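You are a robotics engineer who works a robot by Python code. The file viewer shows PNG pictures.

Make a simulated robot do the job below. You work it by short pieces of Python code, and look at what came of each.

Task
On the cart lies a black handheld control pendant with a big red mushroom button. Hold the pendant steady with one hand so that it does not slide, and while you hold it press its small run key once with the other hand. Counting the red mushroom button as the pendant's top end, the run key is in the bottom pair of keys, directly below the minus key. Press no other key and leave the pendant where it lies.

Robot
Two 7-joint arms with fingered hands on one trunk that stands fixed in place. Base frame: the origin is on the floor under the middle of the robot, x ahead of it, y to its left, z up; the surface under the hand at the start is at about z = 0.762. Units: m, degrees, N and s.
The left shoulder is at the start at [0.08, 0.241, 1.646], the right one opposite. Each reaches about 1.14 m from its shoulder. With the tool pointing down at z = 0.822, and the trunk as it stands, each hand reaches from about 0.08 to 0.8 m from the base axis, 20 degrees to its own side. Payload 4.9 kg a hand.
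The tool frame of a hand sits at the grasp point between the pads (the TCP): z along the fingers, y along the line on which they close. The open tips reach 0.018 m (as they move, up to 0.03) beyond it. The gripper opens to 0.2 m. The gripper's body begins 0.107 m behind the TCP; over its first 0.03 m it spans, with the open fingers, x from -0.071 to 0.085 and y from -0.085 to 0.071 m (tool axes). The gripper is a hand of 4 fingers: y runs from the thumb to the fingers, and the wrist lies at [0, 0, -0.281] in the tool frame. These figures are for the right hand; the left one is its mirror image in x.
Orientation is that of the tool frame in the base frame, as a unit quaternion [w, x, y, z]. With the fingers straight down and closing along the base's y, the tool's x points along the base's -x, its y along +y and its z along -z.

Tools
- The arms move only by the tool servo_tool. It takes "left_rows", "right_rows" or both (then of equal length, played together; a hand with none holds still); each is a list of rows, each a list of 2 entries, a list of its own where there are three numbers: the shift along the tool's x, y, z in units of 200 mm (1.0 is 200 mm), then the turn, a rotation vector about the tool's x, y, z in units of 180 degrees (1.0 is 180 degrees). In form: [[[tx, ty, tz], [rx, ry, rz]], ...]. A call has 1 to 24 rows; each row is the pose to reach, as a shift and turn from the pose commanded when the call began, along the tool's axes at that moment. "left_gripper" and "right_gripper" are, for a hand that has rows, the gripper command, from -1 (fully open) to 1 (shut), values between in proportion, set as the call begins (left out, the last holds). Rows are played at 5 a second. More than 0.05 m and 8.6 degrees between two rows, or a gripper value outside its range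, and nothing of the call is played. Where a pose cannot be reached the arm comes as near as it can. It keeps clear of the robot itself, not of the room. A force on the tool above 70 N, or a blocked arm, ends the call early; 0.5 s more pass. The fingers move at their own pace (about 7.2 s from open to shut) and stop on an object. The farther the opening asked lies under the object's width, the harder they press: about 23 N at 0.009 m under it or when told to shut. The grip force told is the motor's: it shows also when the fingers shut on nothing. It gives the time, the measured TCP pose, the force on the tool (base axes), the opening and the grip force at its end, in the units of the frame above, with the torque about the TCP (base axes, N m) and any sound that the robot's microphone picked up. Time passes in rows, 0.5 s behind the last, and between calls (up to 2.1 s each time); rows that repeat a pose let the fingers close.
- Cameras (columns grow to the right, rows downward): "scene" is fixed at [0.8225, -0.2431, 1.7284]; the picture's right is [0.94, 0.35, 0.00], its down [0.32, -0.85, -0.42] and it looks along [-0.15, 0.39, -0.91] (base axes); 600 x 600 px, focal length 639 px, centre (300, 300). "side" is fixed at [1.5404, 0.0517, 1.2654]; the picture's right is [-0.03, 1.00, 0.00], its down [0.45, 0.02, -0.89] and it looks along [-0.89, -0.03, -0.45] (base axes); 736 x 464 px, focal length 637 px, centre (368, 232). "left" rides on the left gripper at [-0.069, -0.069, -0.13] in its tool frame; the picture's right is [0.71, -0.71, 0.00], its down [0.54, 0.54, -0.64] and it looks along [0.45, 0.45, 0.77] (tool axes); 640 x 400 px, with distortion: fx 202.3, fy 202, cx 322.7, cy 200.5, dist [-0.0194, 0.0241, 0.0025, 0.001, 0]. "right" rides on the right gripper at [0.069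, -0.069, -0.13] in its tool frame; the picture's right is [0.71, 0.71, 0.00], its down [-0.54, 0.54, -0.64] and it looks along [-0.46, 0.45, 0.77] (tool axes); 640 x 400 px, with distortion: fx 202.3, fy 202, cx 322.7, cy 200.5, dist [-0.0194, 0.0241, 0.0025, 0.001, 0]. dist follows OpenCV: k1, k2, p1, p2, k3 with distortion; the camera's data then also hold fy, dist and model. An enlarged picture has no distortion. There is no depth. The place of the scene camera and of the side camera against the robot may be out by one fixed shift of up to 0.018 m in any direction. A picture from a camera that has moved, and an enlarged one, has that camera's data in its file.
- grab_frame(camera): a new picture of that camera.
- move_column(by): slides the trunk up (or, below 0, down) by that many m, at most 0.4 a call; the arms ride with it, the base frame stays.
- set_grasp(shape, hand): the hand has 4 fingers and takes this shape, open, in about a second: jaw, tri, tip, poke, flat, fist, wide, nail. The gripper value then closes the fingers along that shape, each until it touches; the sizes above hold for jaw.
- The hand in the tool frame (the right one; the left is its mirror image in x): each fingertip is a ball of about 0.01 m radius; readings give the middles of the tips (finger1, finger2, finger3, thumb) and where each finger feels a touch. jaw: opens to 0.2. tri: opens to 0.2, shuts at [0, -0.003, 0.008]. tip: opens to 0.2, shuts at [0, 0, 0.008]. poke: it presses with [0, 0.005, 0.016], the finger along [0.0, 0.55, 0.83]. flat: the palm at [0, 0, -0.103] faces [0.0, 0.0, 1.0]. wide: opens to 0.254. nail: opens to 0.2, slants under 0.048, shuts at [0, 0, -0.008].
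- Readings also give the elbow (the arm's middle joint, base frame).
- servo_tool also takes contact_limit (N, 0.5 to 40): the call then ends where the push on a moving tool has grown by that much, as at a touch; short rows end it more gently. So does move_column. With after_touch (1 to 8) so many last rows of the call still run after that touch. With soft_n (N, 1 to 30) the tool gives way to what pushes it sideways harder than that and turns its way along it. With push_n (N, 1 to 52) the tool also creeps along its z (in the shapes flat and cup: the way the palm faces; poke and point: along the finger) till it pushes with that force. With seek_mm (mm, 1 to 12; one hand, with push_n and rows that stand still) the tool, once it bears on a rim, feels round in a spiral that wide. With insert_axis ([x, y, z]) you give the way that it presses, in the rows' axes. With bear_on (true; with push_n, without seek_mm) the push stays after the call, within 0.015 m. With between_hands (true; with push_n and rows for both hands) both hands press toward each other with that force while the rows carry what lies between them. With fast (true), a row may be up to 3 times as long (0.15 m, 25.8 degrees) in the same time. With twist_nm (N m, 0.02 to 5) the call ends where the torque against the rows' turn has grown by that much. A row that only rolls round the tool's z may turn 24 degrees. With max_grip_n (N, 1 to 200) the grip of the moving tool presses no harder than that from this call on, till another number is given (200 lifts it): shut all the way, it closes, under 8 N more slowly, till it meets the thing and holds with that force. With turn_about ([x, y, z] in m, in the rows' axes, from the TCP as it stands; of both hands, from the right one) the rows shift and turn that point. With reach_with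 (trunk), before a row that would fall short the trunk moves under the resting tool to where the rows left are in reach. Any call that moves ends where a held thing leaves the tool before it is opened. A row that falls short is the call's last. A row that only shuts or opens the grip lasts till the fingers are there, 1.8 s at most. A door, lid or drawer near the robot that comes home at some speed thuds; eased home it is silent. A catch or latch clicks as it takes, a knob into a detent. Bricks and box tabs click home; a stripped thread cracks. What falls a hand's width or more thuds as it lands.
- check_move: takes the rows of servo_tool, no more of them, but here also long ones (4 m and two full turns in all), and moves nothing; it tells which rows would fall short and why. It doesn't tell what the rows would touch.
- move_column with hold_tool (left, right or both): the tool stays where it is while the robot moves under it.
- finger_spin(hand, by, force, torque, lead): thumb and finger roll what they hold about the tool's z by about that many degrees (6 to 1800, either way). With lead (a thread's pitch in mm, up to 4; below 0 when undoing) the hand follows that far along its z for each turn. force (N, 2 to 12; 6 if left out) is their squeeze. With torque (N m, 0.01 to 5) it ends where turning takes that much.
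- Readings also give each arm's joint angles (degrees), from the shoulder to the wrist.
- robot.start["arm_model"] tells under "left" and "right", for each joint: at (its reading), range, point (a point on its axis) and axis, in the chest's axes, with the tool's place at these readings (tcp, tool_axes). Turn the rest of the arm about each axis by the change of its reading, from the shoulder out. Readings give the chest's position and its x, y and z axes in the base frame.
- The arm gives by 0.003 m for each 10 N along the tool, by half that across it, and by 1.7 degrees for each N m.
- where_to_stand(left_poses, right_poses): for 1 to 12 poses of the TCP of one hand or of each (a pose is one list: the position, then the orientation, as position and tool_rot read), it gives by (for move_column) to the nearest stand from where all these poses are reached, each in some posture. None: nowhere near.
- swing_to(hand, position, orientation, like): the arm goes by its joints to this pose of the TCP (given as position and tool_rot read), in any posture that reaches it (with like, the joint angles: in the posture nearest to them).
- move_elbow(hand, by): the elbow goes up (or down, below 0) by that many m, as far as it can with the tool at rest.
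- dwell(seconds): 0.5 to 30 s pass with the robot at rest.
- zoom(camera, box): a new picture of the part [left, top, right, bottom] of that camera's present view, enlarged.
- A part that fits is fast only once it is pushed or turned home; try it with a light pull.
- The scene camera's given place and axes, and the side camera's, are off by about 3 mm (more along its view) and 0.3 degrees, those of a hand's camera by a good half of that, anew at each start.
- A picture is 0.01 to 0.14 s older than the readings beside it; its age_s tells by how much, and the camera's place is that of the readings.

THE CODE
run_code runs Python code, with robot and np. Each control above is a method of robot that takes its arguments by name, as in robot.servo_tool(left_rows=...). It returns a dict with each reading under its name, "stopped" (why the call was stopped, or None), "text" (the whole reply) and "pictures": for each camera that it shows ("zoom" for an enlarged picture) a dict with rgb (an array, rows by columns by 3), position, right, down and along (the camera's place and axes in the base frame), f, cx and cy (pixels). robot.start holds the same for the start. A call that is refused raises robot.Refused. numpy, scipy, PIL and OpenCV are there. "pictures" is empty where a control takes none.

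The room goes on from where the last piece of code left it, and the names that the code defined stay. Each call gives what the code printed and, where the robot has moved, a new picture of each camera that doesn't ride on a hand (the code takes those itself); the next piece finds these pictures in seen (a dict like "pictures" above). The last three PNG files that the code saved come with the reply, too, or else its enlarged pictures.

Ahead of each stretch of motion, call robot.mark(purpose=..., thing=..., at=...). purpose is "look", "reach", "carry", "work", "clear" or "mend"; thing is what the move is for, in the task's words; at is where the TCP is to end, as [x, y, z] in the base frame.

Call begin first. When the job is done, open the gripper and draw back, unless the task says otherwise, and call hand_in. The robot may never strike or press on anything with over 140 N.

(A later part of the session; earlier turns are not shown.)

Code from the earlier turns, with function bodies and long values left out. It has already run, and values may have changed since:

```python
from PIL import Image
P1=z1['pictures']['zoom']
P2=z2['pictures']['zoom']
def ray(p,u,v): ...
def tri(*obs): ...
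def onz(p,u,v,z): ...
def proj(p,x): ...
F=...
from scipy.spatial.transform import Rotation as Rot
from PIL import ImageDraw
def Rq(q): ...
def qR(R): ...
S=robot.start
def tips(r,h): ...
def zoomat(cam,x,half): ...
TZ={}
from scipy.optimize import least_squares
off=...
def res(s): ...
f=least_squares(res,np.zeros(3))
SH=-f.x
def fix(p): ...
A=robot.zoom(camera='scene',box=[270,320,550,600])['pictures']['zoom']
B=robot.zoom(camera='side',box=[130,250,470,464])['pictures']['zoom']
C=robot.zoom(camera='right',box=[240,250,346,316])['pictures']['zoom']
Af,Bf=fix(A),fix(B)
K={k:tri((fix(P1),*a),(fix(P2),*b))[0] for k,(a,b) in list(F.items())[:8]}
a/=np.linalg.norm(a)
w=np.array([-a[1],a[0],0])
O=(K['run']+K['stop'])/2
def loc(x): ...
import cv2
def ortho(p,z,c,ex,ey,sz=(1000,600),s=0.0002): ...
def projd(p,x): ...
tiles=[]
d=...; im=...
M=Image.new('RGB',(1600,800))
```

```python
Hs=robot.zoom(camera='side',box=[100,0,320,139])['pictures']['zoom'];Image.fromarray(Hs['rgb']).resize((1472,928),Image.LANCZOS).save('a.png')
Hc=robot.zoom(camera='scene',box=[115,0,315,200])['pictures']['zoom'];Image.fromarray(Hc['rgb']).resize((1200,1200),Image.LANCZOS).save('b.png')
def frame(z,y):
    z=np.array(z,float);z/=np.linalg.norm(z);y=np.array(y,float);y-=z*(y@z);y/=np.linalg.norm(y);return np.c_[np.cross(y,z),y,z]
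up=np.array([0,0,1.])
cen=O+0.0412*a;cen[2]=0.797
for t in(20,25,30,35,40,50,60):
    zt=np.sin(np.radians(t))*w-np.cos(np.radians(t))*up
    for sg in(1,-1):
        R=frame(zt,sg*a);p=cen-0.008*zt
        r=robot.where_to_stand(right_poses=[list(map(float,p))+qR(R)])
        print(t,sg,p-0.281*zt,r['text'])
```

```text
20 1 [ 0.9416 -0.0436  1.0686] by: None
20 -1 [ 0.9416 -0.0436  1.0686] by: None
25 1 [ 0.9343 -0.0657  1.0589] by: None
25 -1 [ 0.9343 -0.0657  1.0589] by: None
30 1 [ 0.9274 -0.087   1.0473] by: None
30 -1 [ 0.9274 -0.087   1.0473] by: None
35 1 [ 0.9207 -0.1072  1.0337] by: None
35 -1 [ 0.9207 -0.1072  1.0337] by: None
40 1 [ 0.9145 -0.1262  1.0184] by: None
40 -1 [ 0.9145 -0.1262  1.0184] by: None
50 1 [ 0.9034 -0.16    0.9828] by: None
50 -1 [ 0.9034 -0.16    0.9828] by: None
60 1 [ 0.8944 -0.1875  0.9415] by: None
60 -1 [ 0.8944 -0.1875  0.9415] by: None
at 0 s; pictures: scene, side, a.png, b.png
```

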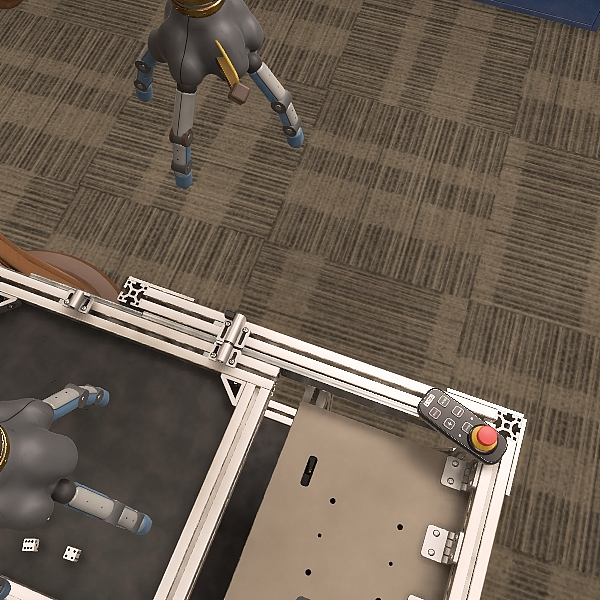

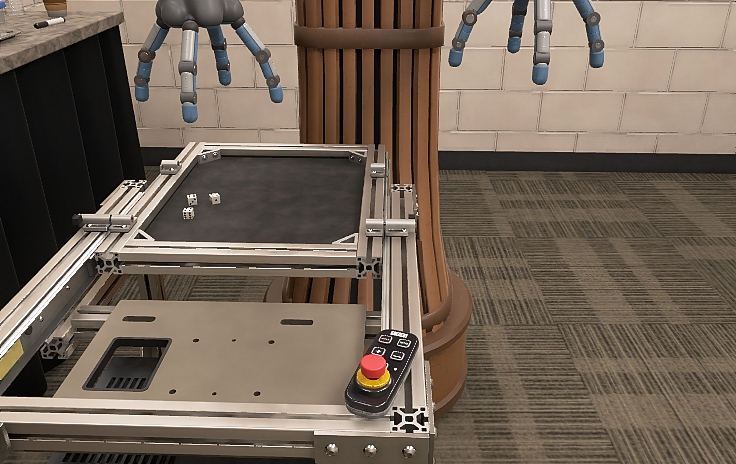

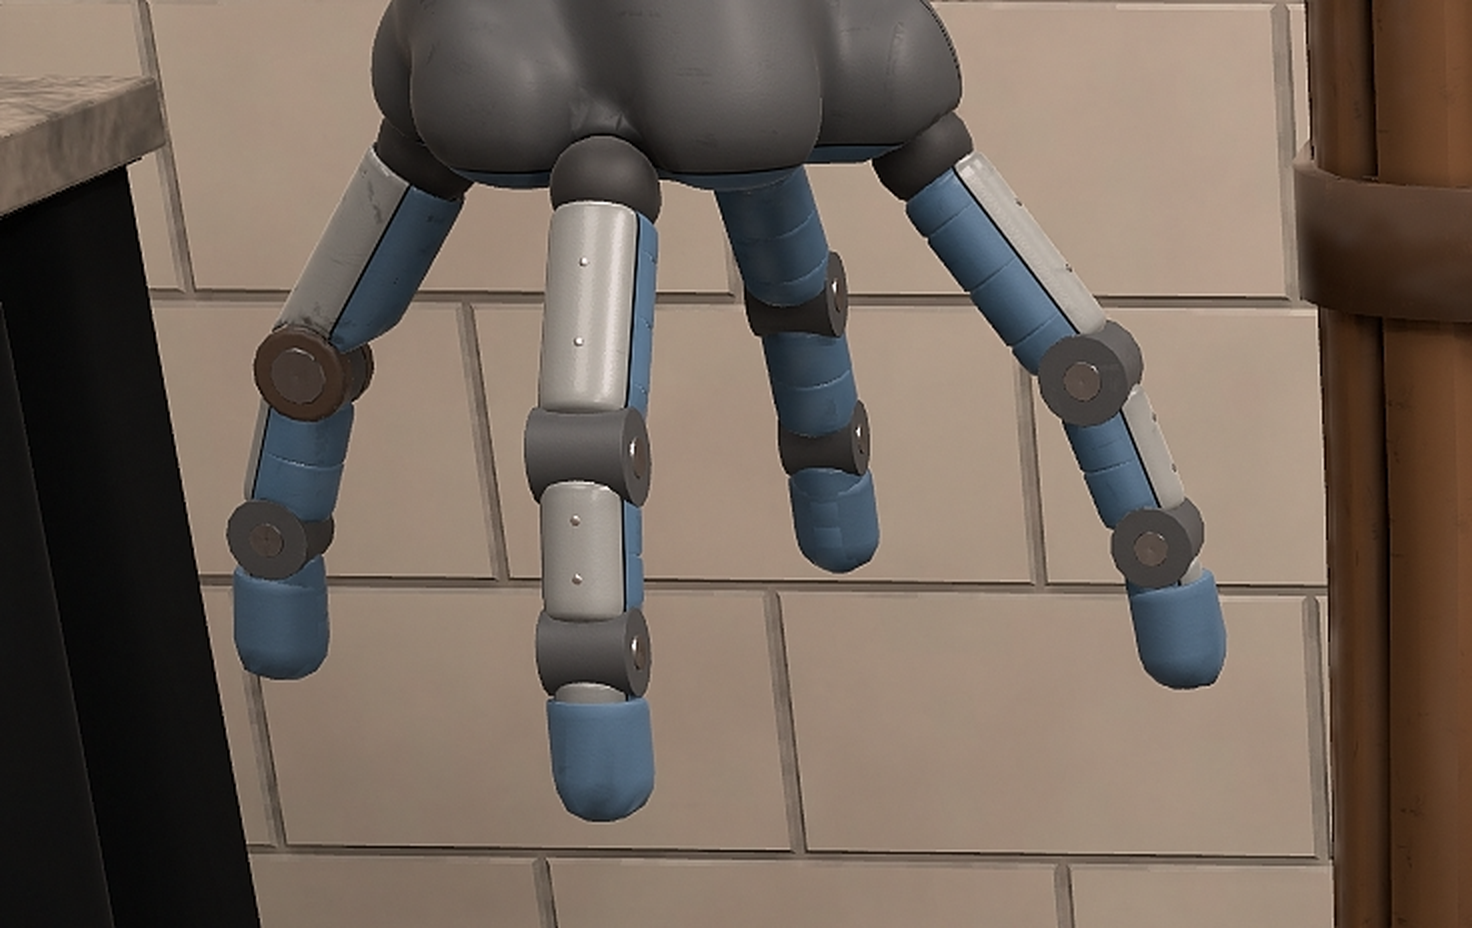

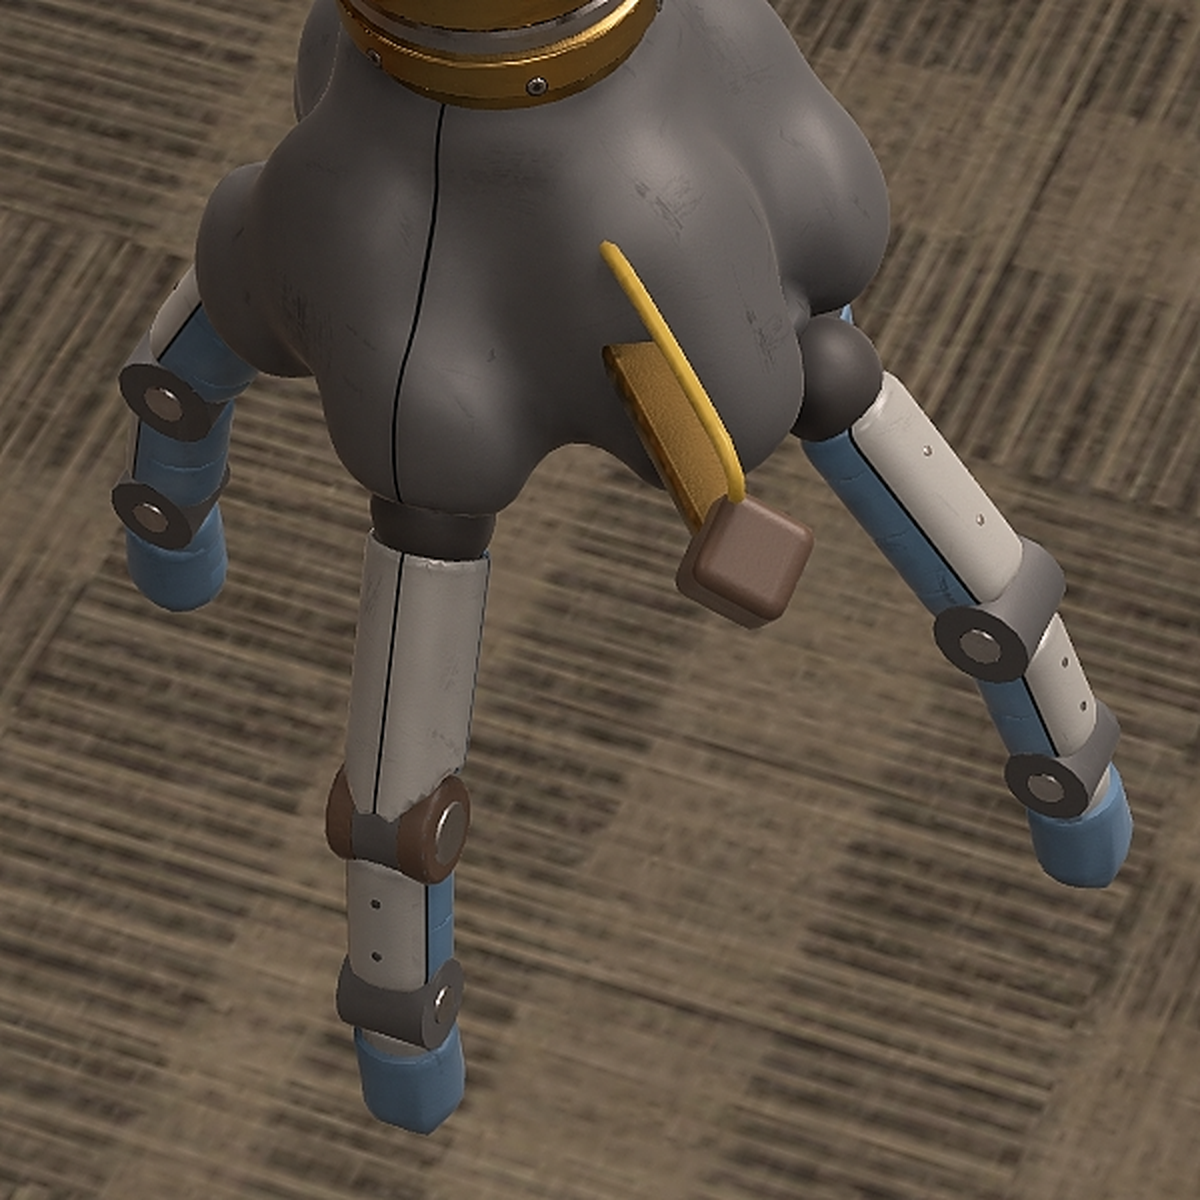

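```python
def zdir(t,az):
    t=np.radians(t);az=np.radians(az);return np.array([np.sin(t)*np.cos(az),np.sin(t)*np.sin(az),-np.cos(t)])
for h,sy,azs in(('left',0.241,(-18,-45,-60)),('right',-0.241,(-18,18,45,60))):
  for az in azs:
    out=[]
    for t in(5,10,15,20,30,40,50):
        zt=zdir(t,az);R=frame(zt,[0,1,0]);p=K['run']+[0,0,0.01]-0.008*zt
        r=robot.where_to_stand(**{h+'_poses':[list(map(float,p))+qR(R)]})
        wr=p-0.281*zt;by=r.get('by')
        out.append((t,round(float(np.hypot(wr[0]-0.08,wr[1]-sy)),3),by,None if by is None else round(float(np.linalg.norm(wr-[0.08,sy,1.646+by])),3)))
    print(h,az,out)
def onx(p,u,v,x):
    o,d=ray(p,u,v);return o+d*(x-o[0])/d[0]
Rr=Rq(S['right_tool_rot'])
for n,(u,v),dx in[('base',(922,150),0),('mid',(1081,381),0.0125),('dist',(1150,549),0.0115),('tip',(1183,647),0),('tbase',(425,148),0),('tmid',(298,374),0.0135),('tdist',(266,540),0.0115),('ttip',(281,638),0)]:
    print(n,Rr.T@(onx(fix(Hs),u/2,v/2,0.5361+dx)-S['right_position']))
```

```text
left -18 [(5, 0.848, None, None), (10, 0.823, None, None), (15, 0.799, -0.5, 0.8), (20, 0.775, -0.5, 0.777), (30, 0.73, -0.5, 0.734), (40, 0.689, -0.5, 0.697), (50, 0.654, -0.4, 0.697)]
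left -45 [(5, 0.852, None, None), (10, 0.832, None, None), (15, 0.812, -0.5, 0.813), (20, 0.793, -0.5, 0.795), (30, 0.757, -0.5, 0.761), (40, 0.726, -0.6, 0.726), (50, 0.7, -0.6, 0.702)]
left -60 [(5, 0.857, None, None), (10, 0.841, None, None), (15, 0.826, None, None), (20, 0.811, -0.5, 0.813), (30, 0.786, -0.5, 0.79), (40, 0.764, -0.6, 0.764), (50, 0.746, -0.6, 0.748)]
right -18 [(5, 0.893, None, None), (10, 0.874, None, None), (15, 0.855, None, None), (20, 0.837, None, None), (30, 0.804, -0.5, 0.808), (40, 0.775, -0.6, 0.775), (50, 0.751, -0.6, 0.753)]
right 18 [(5, 0.888, None, None), (10, 0.863, None, None), (15, 0.838, None, None), (20, 0.814, -0.5, 0.816), (30, 0.768, -0.5, 0.772), (40, 0.727, -0.6, 0.727), (50, 0.692, -0.6, 0.693)]
right 45 [(5, 0.89, None, None), (10, 0.867, None, None), (15, 0.845, None, None), (20, 0.824, None, None), (30, 0.784, -0.5, 0.788), (40, 0.748, -0.6, 0.748), (50, 0.718, -0.6, 0.719)]
right 60 [(5, 0.894, None, None), (10, 0.875, None, None), (15, 0.857, None, None), (20, 0.839, None, None), (30, 0.807, -0.5, 0.811), (40, 0.779, -0.6, 0.779), (50, 0.756, -0.6, 0.757)]
base [ 0.0003  0.0579 -0.1079]
mid [-0.0122  0.0932 -0.0584]
dist [-0.0112  0.1065 -0.0193]
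tip [0.0002 0.1108 0.0072]
tbase [ 0.0001 -0.0576 -0.1078]
tmid [-0.0136 -0.0902 -0.059 ]
tdist [-0.0117 -0.1048 -0.0197]
ttip [-0.0002 -0.1096  0.0069]
at 0 s; pictures: scene, side
```

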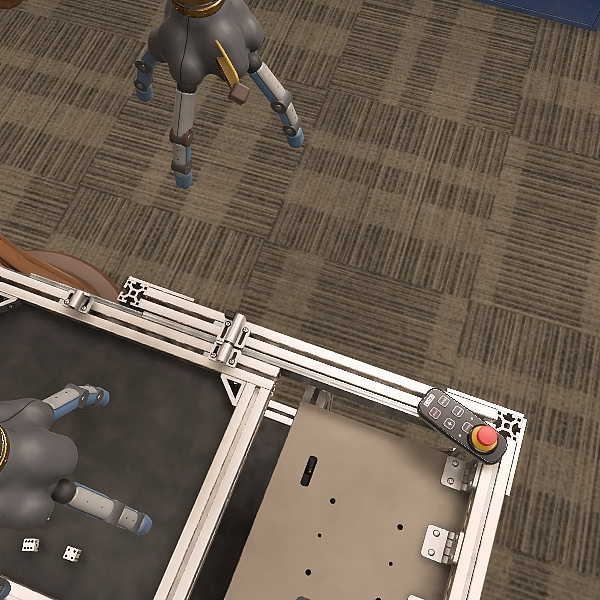

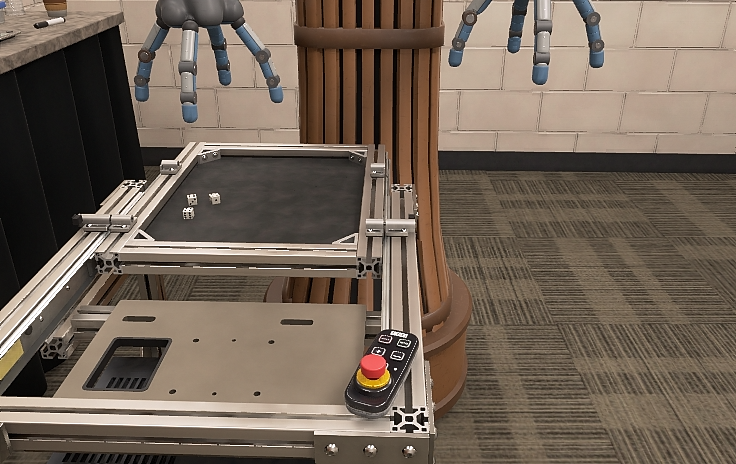

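```python
L1,L2,L3=0.060,0.041,0.028
def fpts(a1,a2,a3):
    p=[np.array([0.058,-0.108])]
    for L,q in zip((L1,L2,L3),(a1,a2,a3)):p.append(p[-1]+L*np.array([np.sin(q),np.cos(q)]))
    return p
def fik(r,z=0.008,a3=0.0):
    d=np.array([r-L3*np.sin(a3)-0.058,z-L3*np.cos(a3)+0.108]);D=min(np.linalg.norm(d),L1+L2-1e-5);b=np.arctan2(d[0],d[1])
    return fpts(b+np.arccos((L1**2+D*D-L2**2)/(2*L1*D)),b-np.arccos((L2**2+D*D-L1**2)/(2*L2*D)),a3)
def hand(h,fs):
    m=1 if h=='right' else -1;out=[]
    for k,(dv,p) in enumerate(zip(([m,0],[0,1],[-m,0],[0,-1]),fs)):
        for j in range(3):
            for s in np.linspace(0,1,6 if j==0 else 4,endpoint=False):
                q=p[j]*(1-s)+p[j+1]*s;out.append([dv[0]*q[0],dv[1]*q[0],q[1],(0.014,0.0135,0.012)[j],k])
        out.append([dv[0]*p[3][0],dv[1]*p[3][0],p[3][1],0.01,k+10])
    for q in np.linspace(0,2*np.pi,16,endpoint=False):
        out.append([0.052*np.cos(q),0.052*np.sin(q),-0.125,0.022,5]);out.append([0.04*np.cos(q),0.04*np.sin(q),-0.15,0.025,5])
    for z in(-0.18,-0.21,-0.245,-0.281):out.append([0,0,z,0.05,6])
    out.append([m*0.069,-0.069,-0.135,0.018,7]);out.append([m*0.053,-0.053,-0.14,0.014,7])
    return np.array(out)
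spread=fpts(0.75,0.75,0.75);curl=fpts(0.55,-1.1,-2.3)
def Htip(h,gap): return hand(h,[spread,fik(gap/2+0.01),spread,fik(gap/2+0.01)])
def Hjaw(h,gap): return hand(h,[fik(gap/2+0.01)]*4)
def Hpoke(h): return hand(h,[curl,curl,curl,fik(0,0.008,-0.585)])
def place(H,R,ball): 
    X=H.copy();X[:,:3]=(H[:,:3]-[0,0,0.008])@R.T+ball;return X
from scipy.spatial.distance import cdist
def clr(X,Y): return (cdist(X[:,:3],Y[:,:3])-X[:,3:4]-Y[:,3]).min()
BOX=[([0.38,0.055,0.70],[1.056,0.099,0.7845]),([1.017,-0.5,0.74],[1.056,0.099,0.7845]),([0.73,-0.4,0.70],[1.017,0.022,0.726]),([0.28,-0.42,0.74],[0.68,0.05,0.79]),([0.935,0.09,0.6],[1.06,0.108,0.782])]
def bd(X,lo,hi):
    lo=np.array(lo);hi=np.array(hi);q=np.abs(X[:,:3]-(lo+hi)/2)-(hi-lo)/2
    return np.linalg.norm(np.maximum(q,0),axis=1)+np.minimum(q.max(1),0)-X[:,3]
def env(X): return np.min([bd(X,*b) for b in BOX],0)
def pend(X):
    Y=X.copy();d=X[:,:3]-O;Y[:,0]=d@a;Y[:,1]=d@w
    return np.minimum(bd(Y,[-0.027,-0.027,0.784],[0.11,0.027,0.807]),bd(Y,[0.056,-0.018,0.78],[0.093,0.018,0.832]))
def Rtar(t,az,roll):
    zt=zdir(t,az);return frame(zt,[-np.sin(np.radians(az)),np.cos(np.radians(az)),0])@Rot.from_euler('z',roll,degrees=True).as_matrix()
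def W(al,wl,z): p=O+al*a+wl*w;p[2]=z;return p
runb=K['run']+[0,0,0.01]
from scipy.optimize import differential_evolution as DE
HPr,HPl=Hpoke('right'),Hpoke('left')
def wd(R,ball,h,zs=1.17): return np.linalg.norm(ball-0.289*R[:,2]-[0.08,0.241 if h=='left' else -0.241,zs])
def pokecost(R,X,h,ball,fmax):
    fd=R@[0,0.55,0.83];ft=np.degrees(np.arccos(-fd[2]/np.linalg.norm(fd)))
    m=(X[:,4]!=3)&(X[:,4]!=13)
    return max(0,wd(R,ball,h)-0.81)*3+max(0,0.02-min(env(X)[m].min(),pend(X)[m].min()))*3+max(0,ft-fmax)*0.003,ft
for fmax in(30,45):
  for rl in(0,180):
    HT=Htip('left',0.053)
    def cost(v,pr=False):
        RL=Rtar(v[0],v[1],rl);bl=W(v[2],0,0.797);X=place(HT,RL,bl);RR=Rtar(*v[3:6]);Y=place(HPr,RR,runb)
        m=~np.isin(X[:,4],(1,3,11,13));e=env(X)[m].min();pc,ft=pokecost(RR,Y,'right',runb,fmax)
        if pr:print('G1',fmax,rl,np.round(v,3),'clr',round(clr(X,Y),4),'env',round(e,4),'ft',round(ft),wd(RL,bl,'left').round(3),wd(RR,runb,'right').round(3))
        return -clr(X,Y)+max(0,0.008-e)*3+pc
    r=DE(cost,[(20,70),(-32,-18),(-0.008,0.03),(10,80),(0,100),(-180,180)],seed=1,maxiter=40,popsize=12,polish=False);cost(r.x,True)
for hold in('left','right'):
    def cost(v,pr=False):
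        hb=W(0.046,0.018,0.815);bl,br=(hb,runb) if hold=='left' else (runb,hb)
        RL=Rtar(*v[:3]);X=place(HPl,RL,bl);RR=Rtar(*v[3:6]);Y=place(HPr,RR,br)
        p1,f1=pokecost(RL,X,'left',bl,35);p2,f2=pokecost(RR,Y,'right',br,35)
        if pr:print('P',hold,np.round(v,1),'clr',round(clr(X,Y),4),f1,f2,p1,p2)
        return -clr(X,Y)+p1+p2
    r=DE(cost,[(10,80),(-100,0),(-180,180),(10,80),(0,100),(-180,180)],seed=1,maxiter=40,popsize=12,polish=False);cost(r.x,True)
```

```text
G1 30 0 [  50.493  -31.094   -0.001   45.285   60.85  -120.729] clr -0.0121 env 0.0096 ft 22 0.691 0.783
G1 30 180 [  49.507  -31.812    0.006   49.671   52.461 -121.218] clr -0.0061 env 0.0094 ft 26 0.7 0.754
G1 45 0 [  53.462  -31.725   -0.001   46.764   57.033 -125.518] clr -0.0115 env 0.0081 ft 26 0.687 0.771
G1 45 180 [  49.718  -31.398    0.005   49.993   52.126 -121.529] clr -0.0058 env 0.0086 ft 26 0.699 0.753
P left [  30.   -43.   -80.1   46.5   56.9 -112.9] clr -0.014 6.267227208996586 19.45000938550252 0.0 0.0
P right [ 65.7 -70.5 -87.4  36.7  44.5 -28.1] clr 0.0009 32.213053259100924 34.53273147524047 0.0 0.009139384365883366
at 0 s; pictures: none, as the robot has not moved
```

```python
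from scipy.optimize import minimize
def wd(R,ball,h,zs=1.12): return np.linalg.norm(ball-0.289*R[:,2]-[0.08,0.241 if h=='left' else -0.241,zs])
def pokecost(R,X,h,ball,fmax):
    fd=R@[0,0.55,0.83];ft=np.degrees(np.arccos(-fd[2]/np.linalg.norm(fd)))
    m=(X[:,4]!=3)&(X[:,4]!=13)
    return max(0,wd(R,ball,h)-0.815)*3+max(0,0.012-min(env(X)[m].min(),pend(X)[m].min()))*3+max(0,ft-fmax)*0.003,ft
def best(cost,bounds,n=25,seed=0):
    rg=np.random.default_rng(seed);b=np.array(bounds,float);res=[]
    g=lambda u:cost(b[:,0]+np.clip(u,0,1)*(b[:,1]-b[:,0]))
    U=rg.random((600,len(b)));U=U[np.argsort([g(u) for u in U])[:n]]
    for u in U:
        r=minimize(g,u,method='Nelder-Mead',options=dict(maxfev=350));res.append((r.fun,b[:,0]+np.clip(r.x,0,1)*(b[:,1]-b[:,0])))
    res.sort(key=lambda t:t[0]);return [r[1] for r in res]
def who(X,Y):
    D=cdist(X[:,:3],Y[:,:3])-X[:,3:4]-Y[:,3];i,j=np.unravel_index(D.argmin(),D.shape);return int(X[i,4]),int(Y[j,4])
for name,HH in(('jaw',Hjaw('right',0.137)),('tip',Htip('right',0.137))):
  for rl in(0,180):
    def cost(v,pr=False):
        RR=Rtar(v[0],v[1],rl);br=W(0.0412,v[2],0.797);Y=place(HH,RR,br);RL=Rtar(*v[3:6]);X=place(HPl,RL,runb)
        m=~np.isin(Y[:,4],(1,3,11,13));e=env(Y)[m].min();pc,ft=pokecost(RL,X,'left',runb,45)
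        if pr:print('B',name,rl,np.round(v,3),'clr',round(clr(X,Y),4),who(X,Y),'env',round(e,4),'ft',round(ft),wd(RL,runb,'left').round(3),wd(RR,br,'right').round(3))
        return -clr(X,Y)+max(0,0.008-e)*3+pc+3*max(0,wd(RR,br,'right')-0.82)
    for v in best(cost,[(20,70),(58,72),(-0.006,0.0),(20,85),(-100,0),(-180,180)],n=8)[:2]:cost(v,True)
for name,HH in(('poke',HPr),('shut',Hjaw('right',0.005))):
    def cost(v,pr=False):
        RR=Rtar(*v[:3]);br=W(0.046,0.018,0.815 if name=='poke' else 0.824);Y=place(HH,RR,br);RL=Rtar(*v[3:6]);X=place(HPl,RL,runb)
        pc,ft=pokecost(RL,X,'left',runb,45)
        m=HH[:,2]<-0.015;e=min(env(Y)[m].min(),pend(Y)[m].min())
        if pr:print('C',name,np.round(v,1),'clr',round(clr(X,Y),4),who(X,Y),'env',round(e,4),'ft',round(ft),wd(RL,runb,'left').round(3),wd(RR,br,'right').round(3))
        return -clr(X,Y)+max(0,0.008-e)*3+pc+3*max(0,wd(RR,br,'right')-0.815)
    for v in best(cost,[(20,80),(20,80),(-180,180),(20,85),(-100,0),(-180,180)],n=10)[:3]:cost(v,True)
```

```text
B jaw 0 [  42.276   63.162   -0.003   49.954  -75.426 -156.18 ] clr 0.0189 (13, 1) env 0.0082 ft 45 0.811 0.819
B jaw 0 [  42.466   60.675   -0.006   60.787  -74.947 -132.572] clr 0.0183 (13, 1) env 0.008 ft 40 0.811 0.811
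B jaw 180 [  40.571   62.449   -0.004   47.904  -76.135 -136.003] clr 0.0186 (3, 0) env 0.0099 ft 32 0.814 0.82
B jaw 180 [  42.466   61.405   -0.004   50.39   -76.505 -138.081] clr 0.0183 (13, 3) env 0.008 ft 35 0.815 0.814
B tip 0 [ 36.619  58.835  -0.002  66.295 -73.95  -77.5  ] clr 0.0117 (2, 1) env -0.0087 ft 34 0.81 0.82
B tip 0 [  59.612   68.236   -0.004   38.876  -62.576 -135.328] clr 0.0225 (13, 1) env -0.0209 ft 27 0.777 0.82
B tip 180 [ 36.282  58.      0.     65.109 -72.211 -68.471] clr 0.0114 (2, 3) env -0.0079 ft 35 0.802 0.82
B tip 180 [ 36.619  58.835  -0.002  66.295 -73.95  -77.5  ] clr 0.0117 (2, 3) env -0.0087 ft 34 0.81 0.82
C poke [  39.6   54.4 -130.7   48.2  -76.5  -70.4] clr 0.0129 (3, 2) env 0.008 ft 19 0.815 0.815
C poke [  37.5   51.7  137.7   69.3  -73.1 -123.3] clr 0.0082 (3, 3) env 0.0087 ft 43 0.809 0.815
C poke [  50.3   62.  -161.6   72.9  -72.5  -66.5] clr 0.0112 (3, 3) env 0.0061 ft 43 0.81 0.815
C shut [ 28.9  20.8  -4.7  73.5 -38.7 -72.6] clr 0.0133 (3, 0) env 0.0088 ft 42 0.677 0.815
C shut [ 32.5  40.4 150.   78.4 -66.6 -84.9] clr 0.0107 (3, 3) env 0.0079 ft 45 0.789 0.813
C shut [  32.    40.8 -119.4   75.2  -54.9  -74.3] clr 0.0103 (3, 2) env 0.0078 ft 43 0.735 0.815
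at 0 s; pictures: none, as the robot has not moved
```

```python
AM=S['arm_model']
def fk(h,q,zs):
    m=AM[h];R=np.eye(3);t=np.zeros(3);pts=[]
    for i in range(7):
        p=np.array(m['point'][i]);pts.append(R@p+t)
        Ri=Rot.from_rotvec(np.array(m['axis'][i])*np.radians(q[i]-m['at'][i])).as_matrix()
        t=R@(p-Ri@p)+t;R=R@Ri
    Cx=np.array(S['chest axes']).T;c=np.array([0.0044,0.0004,zs])
    return Cx@(R@np.array(m['tcp'])+t)+c,Cx@R@np.array(m['tool_axes']).T,np.array(pts)@Cx.T+c
def ik(h,p,R,zs,q0):
    rg=np.array(AM[h]['range']);q0=np.clip(q0,rg[:,0]+.01,rg[:,1]-.01)
    def r(q):
        pp,RR,_=fk(h,q,zs);return np.r_[(pp-p)*100,Rot.from_matrix(RR@R.T).as_rotvec()*20,(q-q0)*0.001]
    s=least_squares(r,q0,bounds=(rg[:,0],rg[:,1]));return s.x,np.linalg.norm(s.fun[:6])
print(fk('left',S['left_joint angles'],1.6459)[0],fk('right',S['right_joint angles'],1.6459)[0])
RRg=Rtar(39,61.5,0);brg=W(0.0412,-0.001,0.797);Y=place(Hjaw('right',0.137),RRg,brg)
print('env R',[round(env(Y)[Y[:,4]%10==k].min(),4) for k in(0,1,2,3,5,7)],[round(pend(Y)[Y[:,4]%10==k].min(),4) for k in(0,2,5,7)])
pose=lambda R,ball:[float(x) for x in ball-0.008*R[:,2]]+qR(R)
print(robot.where_to_stand(right_poses=[pose(RRg,brg)])['text'])
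for t,az in((48,-72),(55,-73),(62,-73)):
    for rl in(-80,-95,-110,-125,-140):
        RL=Rtar(t,az,rl);X=place(HPl,RL,runb);m=HPl[:,2]<-0.02;m2=(X[:,4]%10!=3)
        fd=RL@[0,0.55,0.83]
        print(t,az,rl,'clr',clr(X[m],Y).round(4),who(X[m],Y),clr(X,Y).round(4),'env',env(X)[m2].min().round(3),pend(X)[m2].min().round(3),'fd',fd.round(2),'cam',X[-2,:3].round(3),robot.where_to_stand(left_poses=[pose(RL,runb)])['text'])
```

```text
[0.5194 0.2674 1.0573] [ 0.533  -0.239   1.0003]
env R [np.float64(0.0116), np.float64(0.0025), np.float64(0.052), np.float64(0.0025), np.float64(0.0919), np.float64(0.078)] [np.float64(0.0373), np.float64(0.0294), np.float64(0.078), np.float64(0.1191)]
by: -0.6
48 -72 -80 clr 0.0022 (0, 2) 0.0022 env 0.033 0.034 fd [ 0.17 -0.21 -0.96] cam [0.974 0.142 0.972] by: -0.6
48 -72 -95 clr 0.0036 (2, 1) 0.0036 env 0.035 0.03 fd [ 0.03 -0.25 -0.96] cam [0.988 0.158 0.959] by: -0.6
48 -72 -110 clr 0.0015 (2, 1) 0.0015 env 0.031 0.028 fd [-0.1  -0.32 -0.94] cam [0.997 0.176 0.943] by: -0.6
48 -72 -125 clr 0.0057 (2, 1) 0.0057 env 0.028 0.028 fd [-0.2  -0.4  -0.89] cam [0.999 0.194 0.925] by: -0.6
48 -72 -140 clr 0.0134 (2, 5) 0.0134 env 0.029 0.031 fd [-0.28 -0.49 -0.82] cam [0.995 0.211 0.906] by: -0.6
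55 -73 -80 clr 0.005 (0, 2) 0.005 env 0.027 0.033 fd [ 0.2  -0.33 -0.92] cam [0.969 0.159 0.964] by: -0.6
55 -73 -95 clr 0.0066 (2, 1) 0.0066 env 0.03 0.029 fd [ 0.06 -0.36 -0.92] cam [0.984 0.173 0.95 ] by: -0.6
55 -73 -110 clr 0.0053 (2, 1) 0.0053 env 0.026 0.026 fd [-0.07 -0.42 -0.9 ] cam [0.994 0.189 0.933] by: -0.6
55 -73 -125 clr 0.0097 (2, 1) 0.0097 env 0.023 0.027 fd [-0.18 -0.5  -0.85] cam [0.997 0.205 0.913] by: -0.6
55 -73 -140 clr 0.0175 (1, 1) 0.0174 env 0.023 0.029 fd [-0.26 -0.58 -0.77] cam [0.994 0.219 0.892] by: -0.6
62 -73 -80 clr 0.0091 (0, 12) 0.0091 env 0.022 0.031 fd [ 0.23 -0.43 -0.87] cam [0.964 0.175 0.955] by: -0.6
62 -73 -95 clr 0.0083 (2, 1) 0.0083 env 0.024 0.026 fd [ 0.09 -0.47 -0.87] cam [0.98  0.188 0.939] by: -0.6
62 -73 -110 clr 0.0076 (2, 1) 0.0076 env 0.021 0.024 fd [-0.04 -0.52 -0.85] cam [0.99  0.202 0.92 ] by: -0.6
62 -73 -125 clr 0.0118 (2, 1) 0.0118 env 0.017 0.025 fd [-0.15 -0.59 -0.79] cam [0.994 0.215 0.899] by: -0.6
62 -73 -140 clr 0.0153 (1, 1) 0.0153 env 0.017 0.028 fd [-0.24 -0.67 -0.7 ] cam [0.992 0.227 0.876] by: -0.6
at 0 s; pictures: scene, side
```

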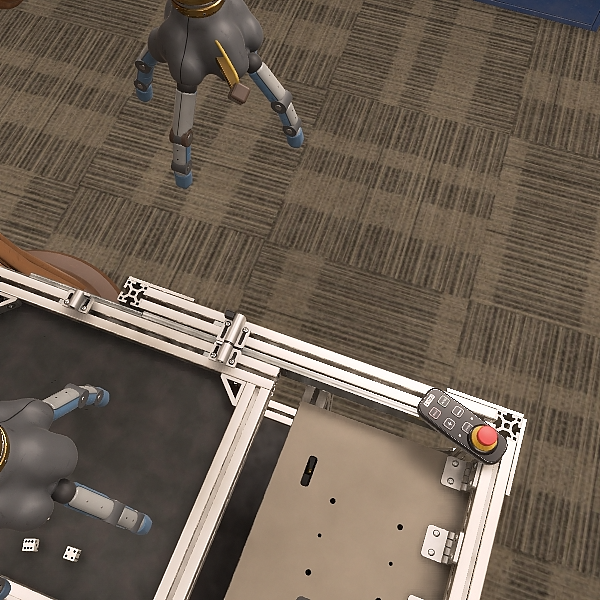

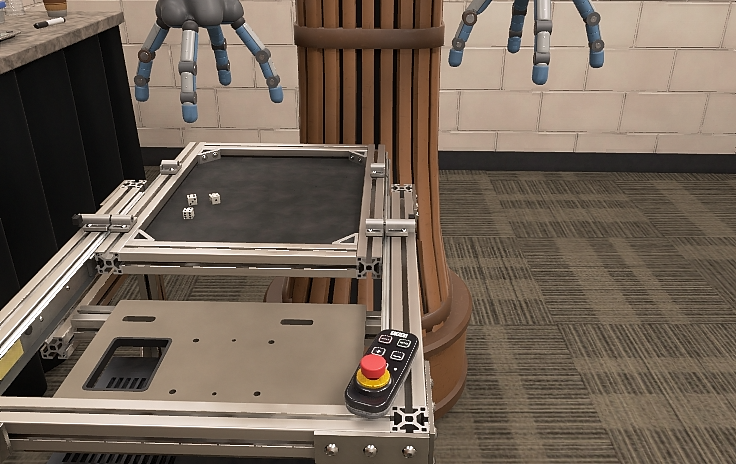

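```python
robot.mark(purpose='reach',thing='run key',at=[0.82,0.24,1.08])
r=robot.set_grasp(shape='poke',hand='left');print(r['text'])
Hs=robot.zoom(camera='side',box=[440,0,620,113])['pictures']['zoom'];Image.fromarray(Hs['rgb']).resize((1472,928),Image.LANCZOS).save('a.png')
Hc=robot.zoom(camera='scene',box=[115,0,315,200])['pictures']['zoom'];Image.fromarray(Hc['rgb']).resize((1200,1200),Image.LANCZOS).save('b.png')
Image.fromarray(robot.grab_frame(camera='left')['pictures']['left']['rgb']).resize((1280,800)).save('c.png')
```

```text
time: 1.6
left_position: [0.5235, 0.2673, 1.0569]
left_tool_rot: [-0.001, 0.0, 1.0, 0.0]
left_ft_force: [0.2, -1.2, -0.6]
left_torque: [0.01, 0.04, 0.04]
left_finger_gap: 0.0
left_grasp_force: 0.1
left_shape: poke
left_fingertips: [[-0.032, -0.0002, -0.037], [-0.0003, 0.0309, -0.0338], [0.032, -0.0002, -0.0368], [-0.0001, 0.0041, 0.0048]]
left_joint angles: [4.2, 1.1, -0.8, 114.2, 0.0, -115.3, 86.6]
left_elbow: [0.1291, 0.2441, 1.1996]
right_position: [0.5363, -0.2391, 0.9993]
right_tool_rot: [-0.001, 0.001, 1.0, 0.0]
right_ft_force: [0.4, 0.2, -0.4]
right_torque: [0.0, 0.01, 0.0]
right_finger_gap: 0.1996
right_grasp_force: 0.1
right_shape: jaw
right_fingertips: [[0.1096, -0.0001, 0.0082], [0.0, 0.1091, 0.0084], [-0.1094, 0.0, 0.0081], [0.0001, -0.11, 0.0077]]
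right_joint angles: [-4.9, 0.7, 4.8, 106.4, -0.1, -107.1, -89.9]
right_elbow: [0.1254, -0.24, 1.199]
trunk travel left (down, up): [-0.664, 0.176]
chest position: [0.0044, 0.0004, 1.6459]
chest axes: [[1.0, 0.0, -0.0028], [0.0, 1.0, -0.0001], [0.0028, 0.0001, 1.0]]
at 2 s; pictures: scene, side, a.png, b.png, c.png
```

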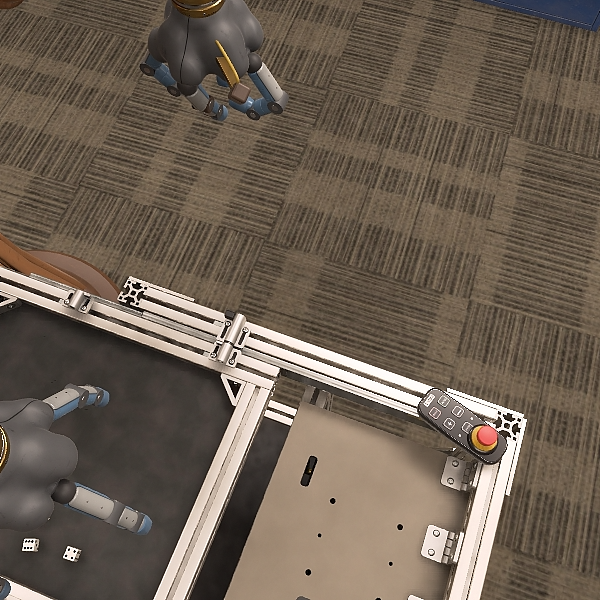

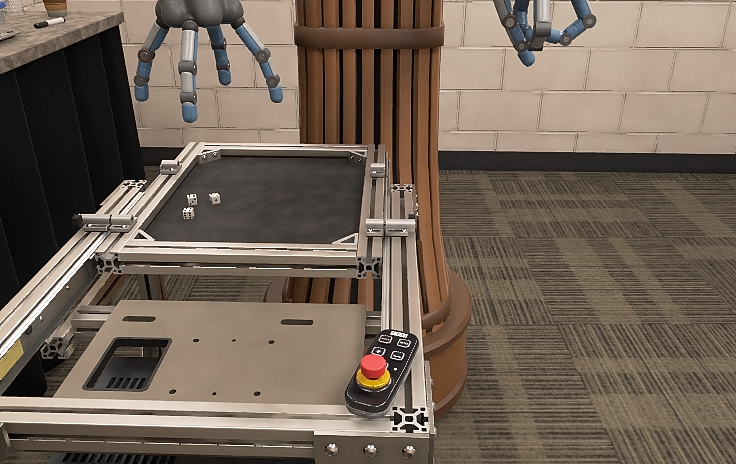

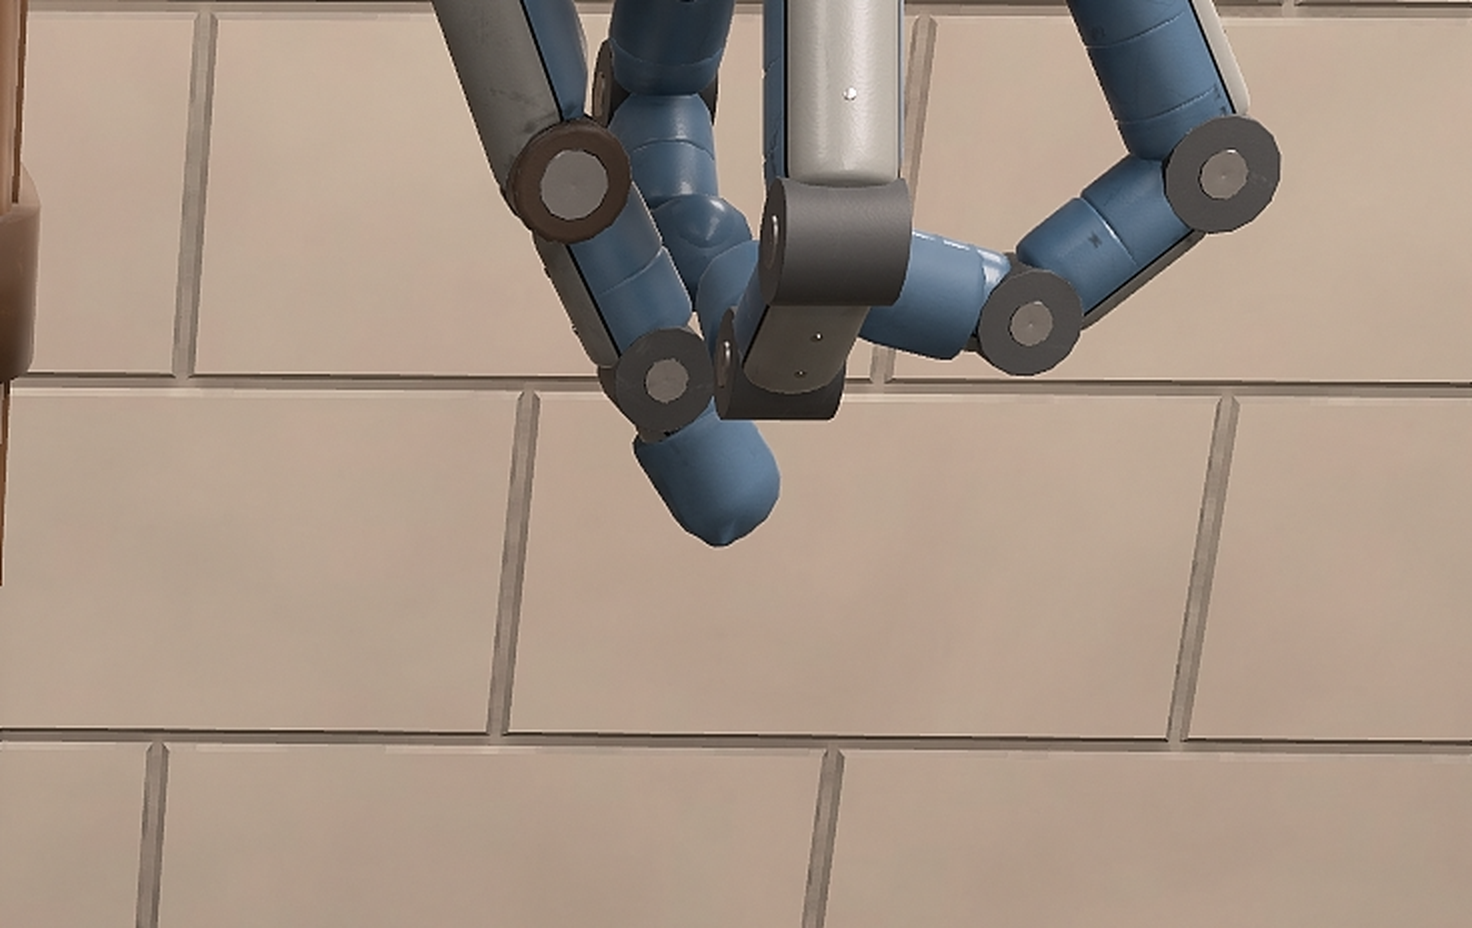

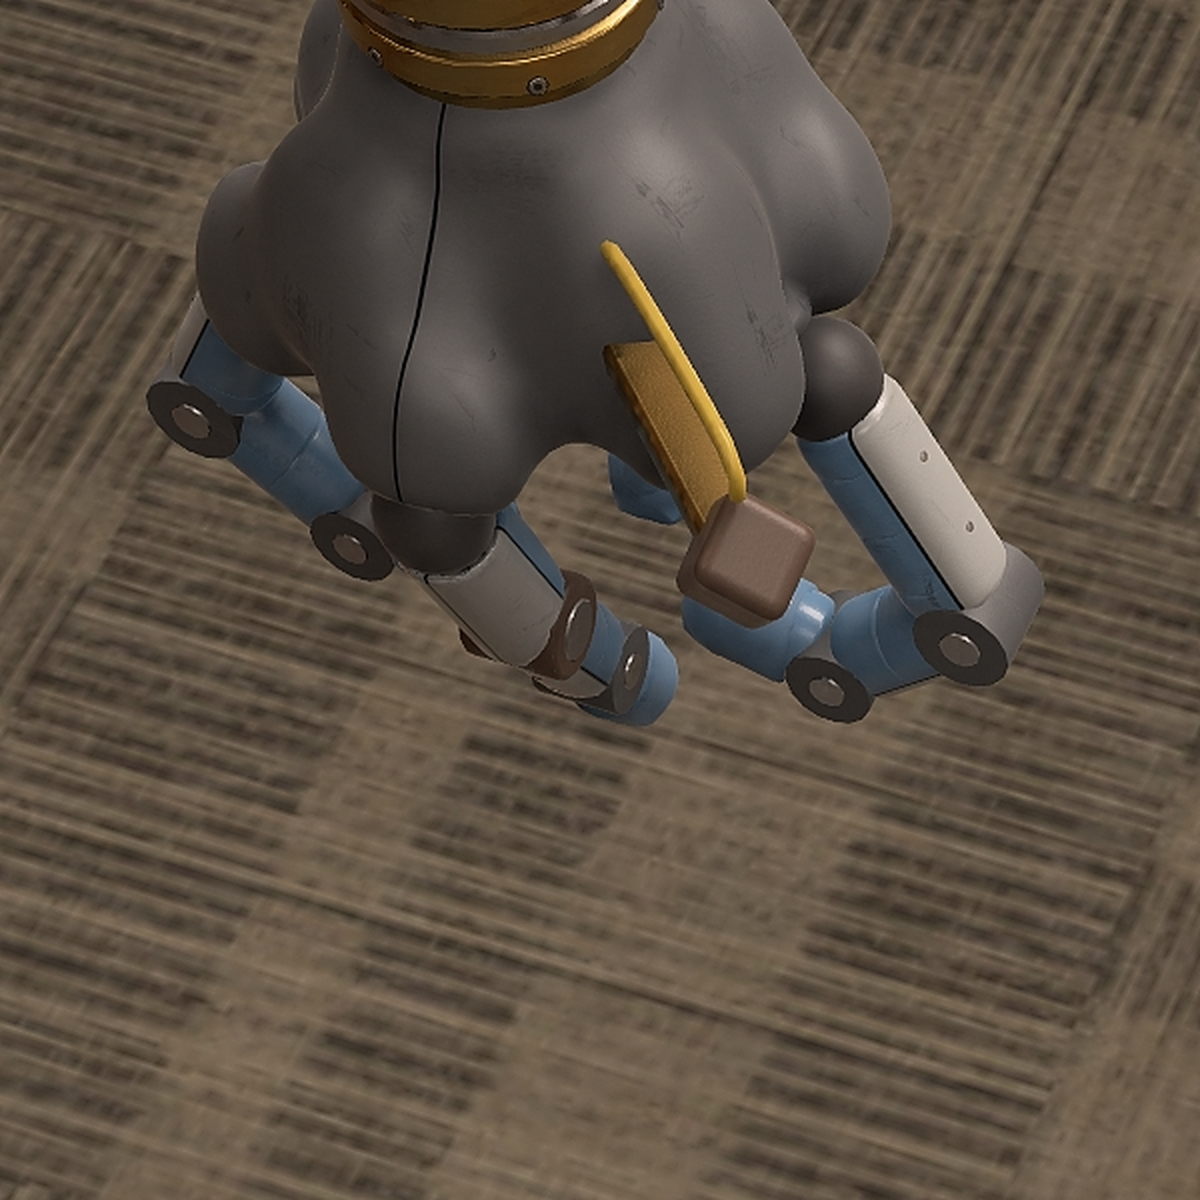

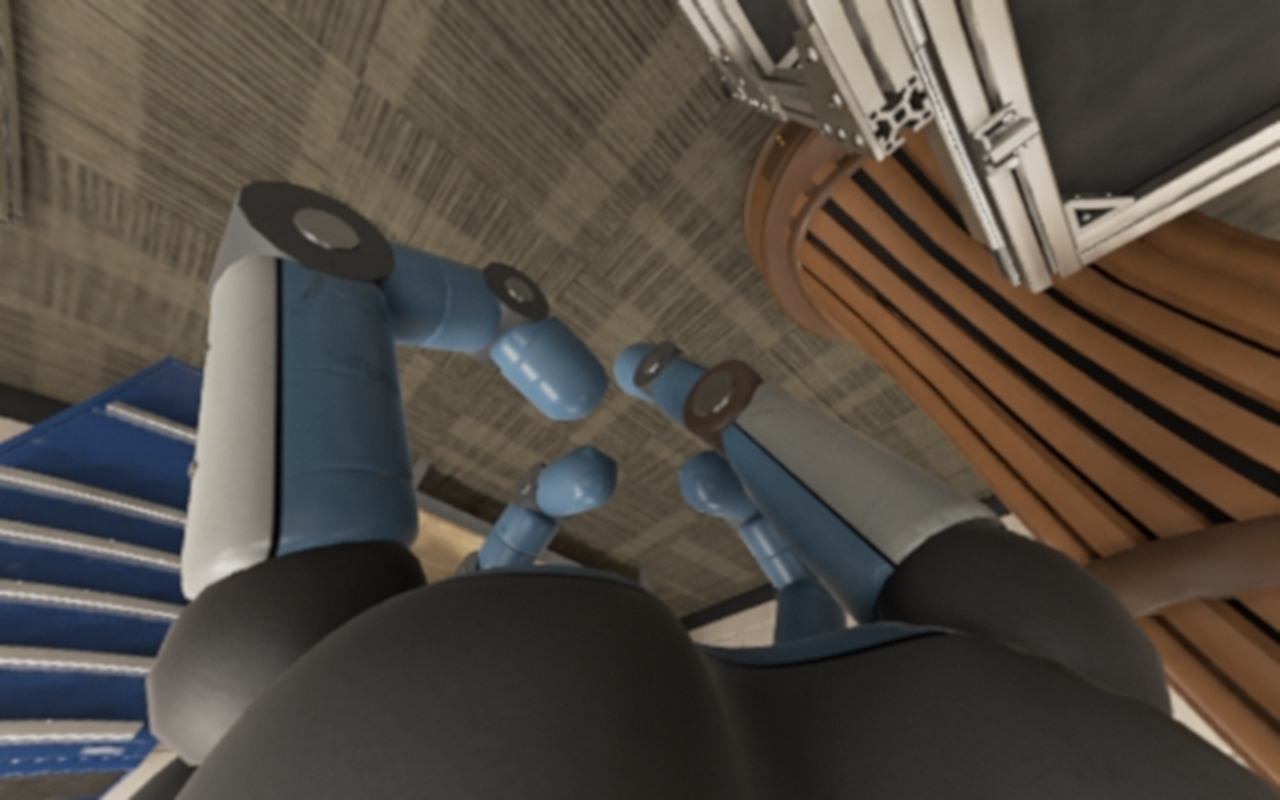

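```python
Rl0=Rq(r['left_tool_rot'])
for n,(u,v),dx in[('mid',(1223,173),0.0125),('dist',(1031,323),0.0115),('tmid',(574,184),0.0135),('tdist',(666,380),0.0115),('ttip',(722,487),0)]:
    print(n,Rl0.T@(onx(fix(Hs),u/2,v/2,0.5235+dx)-r['left_position']))
last=r
def mkpoke(tb):
    curl=[np.array(p) for p in([0.058,-0.108],[0.089,-0.056],[0.058,-0.029],[0.031,-0.036])]
    th=[np.array(p) for p in([0.058,-0.108],[0.032,-0.054],[0.012,-0.018],[-tb[1],tb[2]])]
    H=hand('left',[curl,curl,curl,th]);H[:,:3]+=np.array([0,0,0.008])-tb;return H
TB=np.array([0,0.0041,0.0048]);HPl=mkpoke(TB)
HJ=hand('right',[fik(0.075),fik(0.079),fik(0.075),fik(0.079)])
mk=HPl[:,4]%10!=3
for rl in(0,180):
  for fm in(40,55):
    def cost(v,pr=False):
        RR=Rtar(v[0],v[1],rl);br=W(0.0412,v[2],0.797);Y=place(HJ,RR,br);RL=Rtar(*v[3:6]);X=place(HPl,RL,runb)
        m=~np.isin(Y[:,4],(1,3,11,13));e=env(Y)[m].min();pc,ft=pokecost(RL,X,'left',runb,fm)
        c=min(clr(X[mk],Y),clr(X[~mk],Y)+0.008)
        if pr:print('B',rl,np.round(v,3),'clr',round(clr(X[mk],Y),4),who(X[mk],Y),round(clr(X[~mk],Y),4),'env',round(e,4),'ft',round(ft),wd(RL,runb,'left').round(3),wd(RR,br,'right').round(3),env(X[mk]).min().round(3),pend(X[mk]).min().round(3))
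        return -c+max(0,0.010-e)*3+pc+3*max(0,wd(RR,br,'right')-0.825)
    for v in best(cost,[(30,50),(58,72),(-0.005,0.0),(20,85),(-100,0),(-220,140)],n=12)[:5]:cost(v,True)
```

```text
mid [-0.0124  0.0854 -0.0546]
dist [-0.0114  0.0543 -0.0274]
tmid [-0.0134 -0.0333 -0.0522]
tdist [-0.0115 -0.0123 -0.0166]
ttip [-0.      0.0029  0.0055]
B 0 [  42.843   65.79    -0.005   46.904  -76.432 -136.372] clr 0.0181 (1, 1) 0.013 env 0.01 ft 32 0.815 0.825 0.02 0.016
B 0 [  42.854   65.47    -0.003   49.42   -76.501 -133.487] clr 0.016 (1, 1) 0.0146 env 0.01 ft 32 0.815 0.825 0.017 0.014
B 0 [  43.449   65.871   -0.003   47.668  -76.372 -134.381] clr 0.0172 (2, 1) 0.0134 env 0.0094 ft 31 0.815 0.825 0.019 0.015
B 0 [ 42.844  65.492  -0.005  64.404 -75.324 -97.372] clr 0.0086 (2, 1) 0.0203 env 0.01 ft 31 0.815 0.824 0.012 0.012
B 0 [ 42.843  65.807  -0.005  60.361 -75.874 -98.363] clr 0.0084 (0, 12) 0.0204 env 0.01 ft 27 0.815 0.825 0.015 0.013
B 0 [  42.843   65.79    -0.005   46.904  -76.432 -136.372] clr 0.0181 (1, 1) 0.013 env 0.01 ft 32 0.815 0.825 0.02 0.016
B 0 [  42.854   65.47    -0.003   49.42   -76.501 -133.487] clr 0.016 (1, 1) 0.0146 env 0.01 ft 32 0.815 0.825 0.017 0.014
B 0 [  42.167   64.931   -0.004   46.589  -76.173 -151.252] clr 0.014 (1, 1) 0.0127 env 0.0107 ft 40 0.814 0.824 0.025 0.019
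B 0 [  42.843   60.512   -0.005   43.451  -76.173 -139.093] clr 0.0132 (1, 1) 0.0144 env 0.01 ft 31 0.815 0.81 0.023 0.018
B 0 [  42.716   59.225   -0.005   43.677  -76.197 -139.083] clr 0.0121 (1, 1) 0.0153 env 0.0101 ft 31 0.815 0.807 0.023 0.018
B 180 [  42.846   65.787   -0.005   51.768  -76.484 -131.474] clr 0.0176 (1, 13) 0.0163 env 0.01 ft 33 0.815 0.825 0.015 0.013
B 180 [  42.854   65.47    -0.003   49.42   -76.501 -133.487] clr 0.016 (1, 3) 0.0146 env 0.01 ft 32 0.815 0.825 0.017 0.014
B 180 [  43.449   65.871   -0.003   47.668  -76.372 -134.381] clr 0.0172 (2, 3) 0.0134 env 0.0094 ft 31 0.815 0.825 0.019 0.015
B 180 [ 42.844  65.492  -0.005  64.404 -75.324 -97.372] clr 0.0086 (2, 3) 0.0203 env 0.01 ft 31 0.815 0.824 0.012 0.012
B 180 [ 42.843  65.807  -0.005  60.361 -75.874 -98.363] clr 0.0084 (0, 10) 0.0204 env 0.01 ft 27 0.815 0.825 0.015 0.013
B 180 [  42.846   65.787   -0.005   51.768  -76.484 -131.474] clr 0.0176 (1, 13) 0.0163 env 0.01 ft 33 0.815 0.825 0.015 0.013
B 180 [  42.854   65.47    -0.003   49.42   -76.501 -133.487] clr 0.016 (1, 3) 0.0146 env 0.01 ft 32 0.815 0.825 0.017 0.014
B 180 [  43.449   65.871   -0.003   47.668  -76.372 -134.381] clr 0.0172 (2, 3) 0.0134 env 0.0094 ft 31 0.815 0.825 0.019 0.015
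B 180 [  42.842   60.398   -0.005   48.625  -76.489 -134.052] clr 0.0124 (1, 3) 0.018 env 0.01 ft 32 0.815 0.81 0.018 0.015
B 180 [  42.796   65.313   -0.002   45.92   -76.45  -163.37 ] clr 0.0121 (1, 3) 0.0123 env 0.01 ft 46 0.815 0.825 0.025 0.023
at 2 s; pictures: none, as the robot has not moved
```

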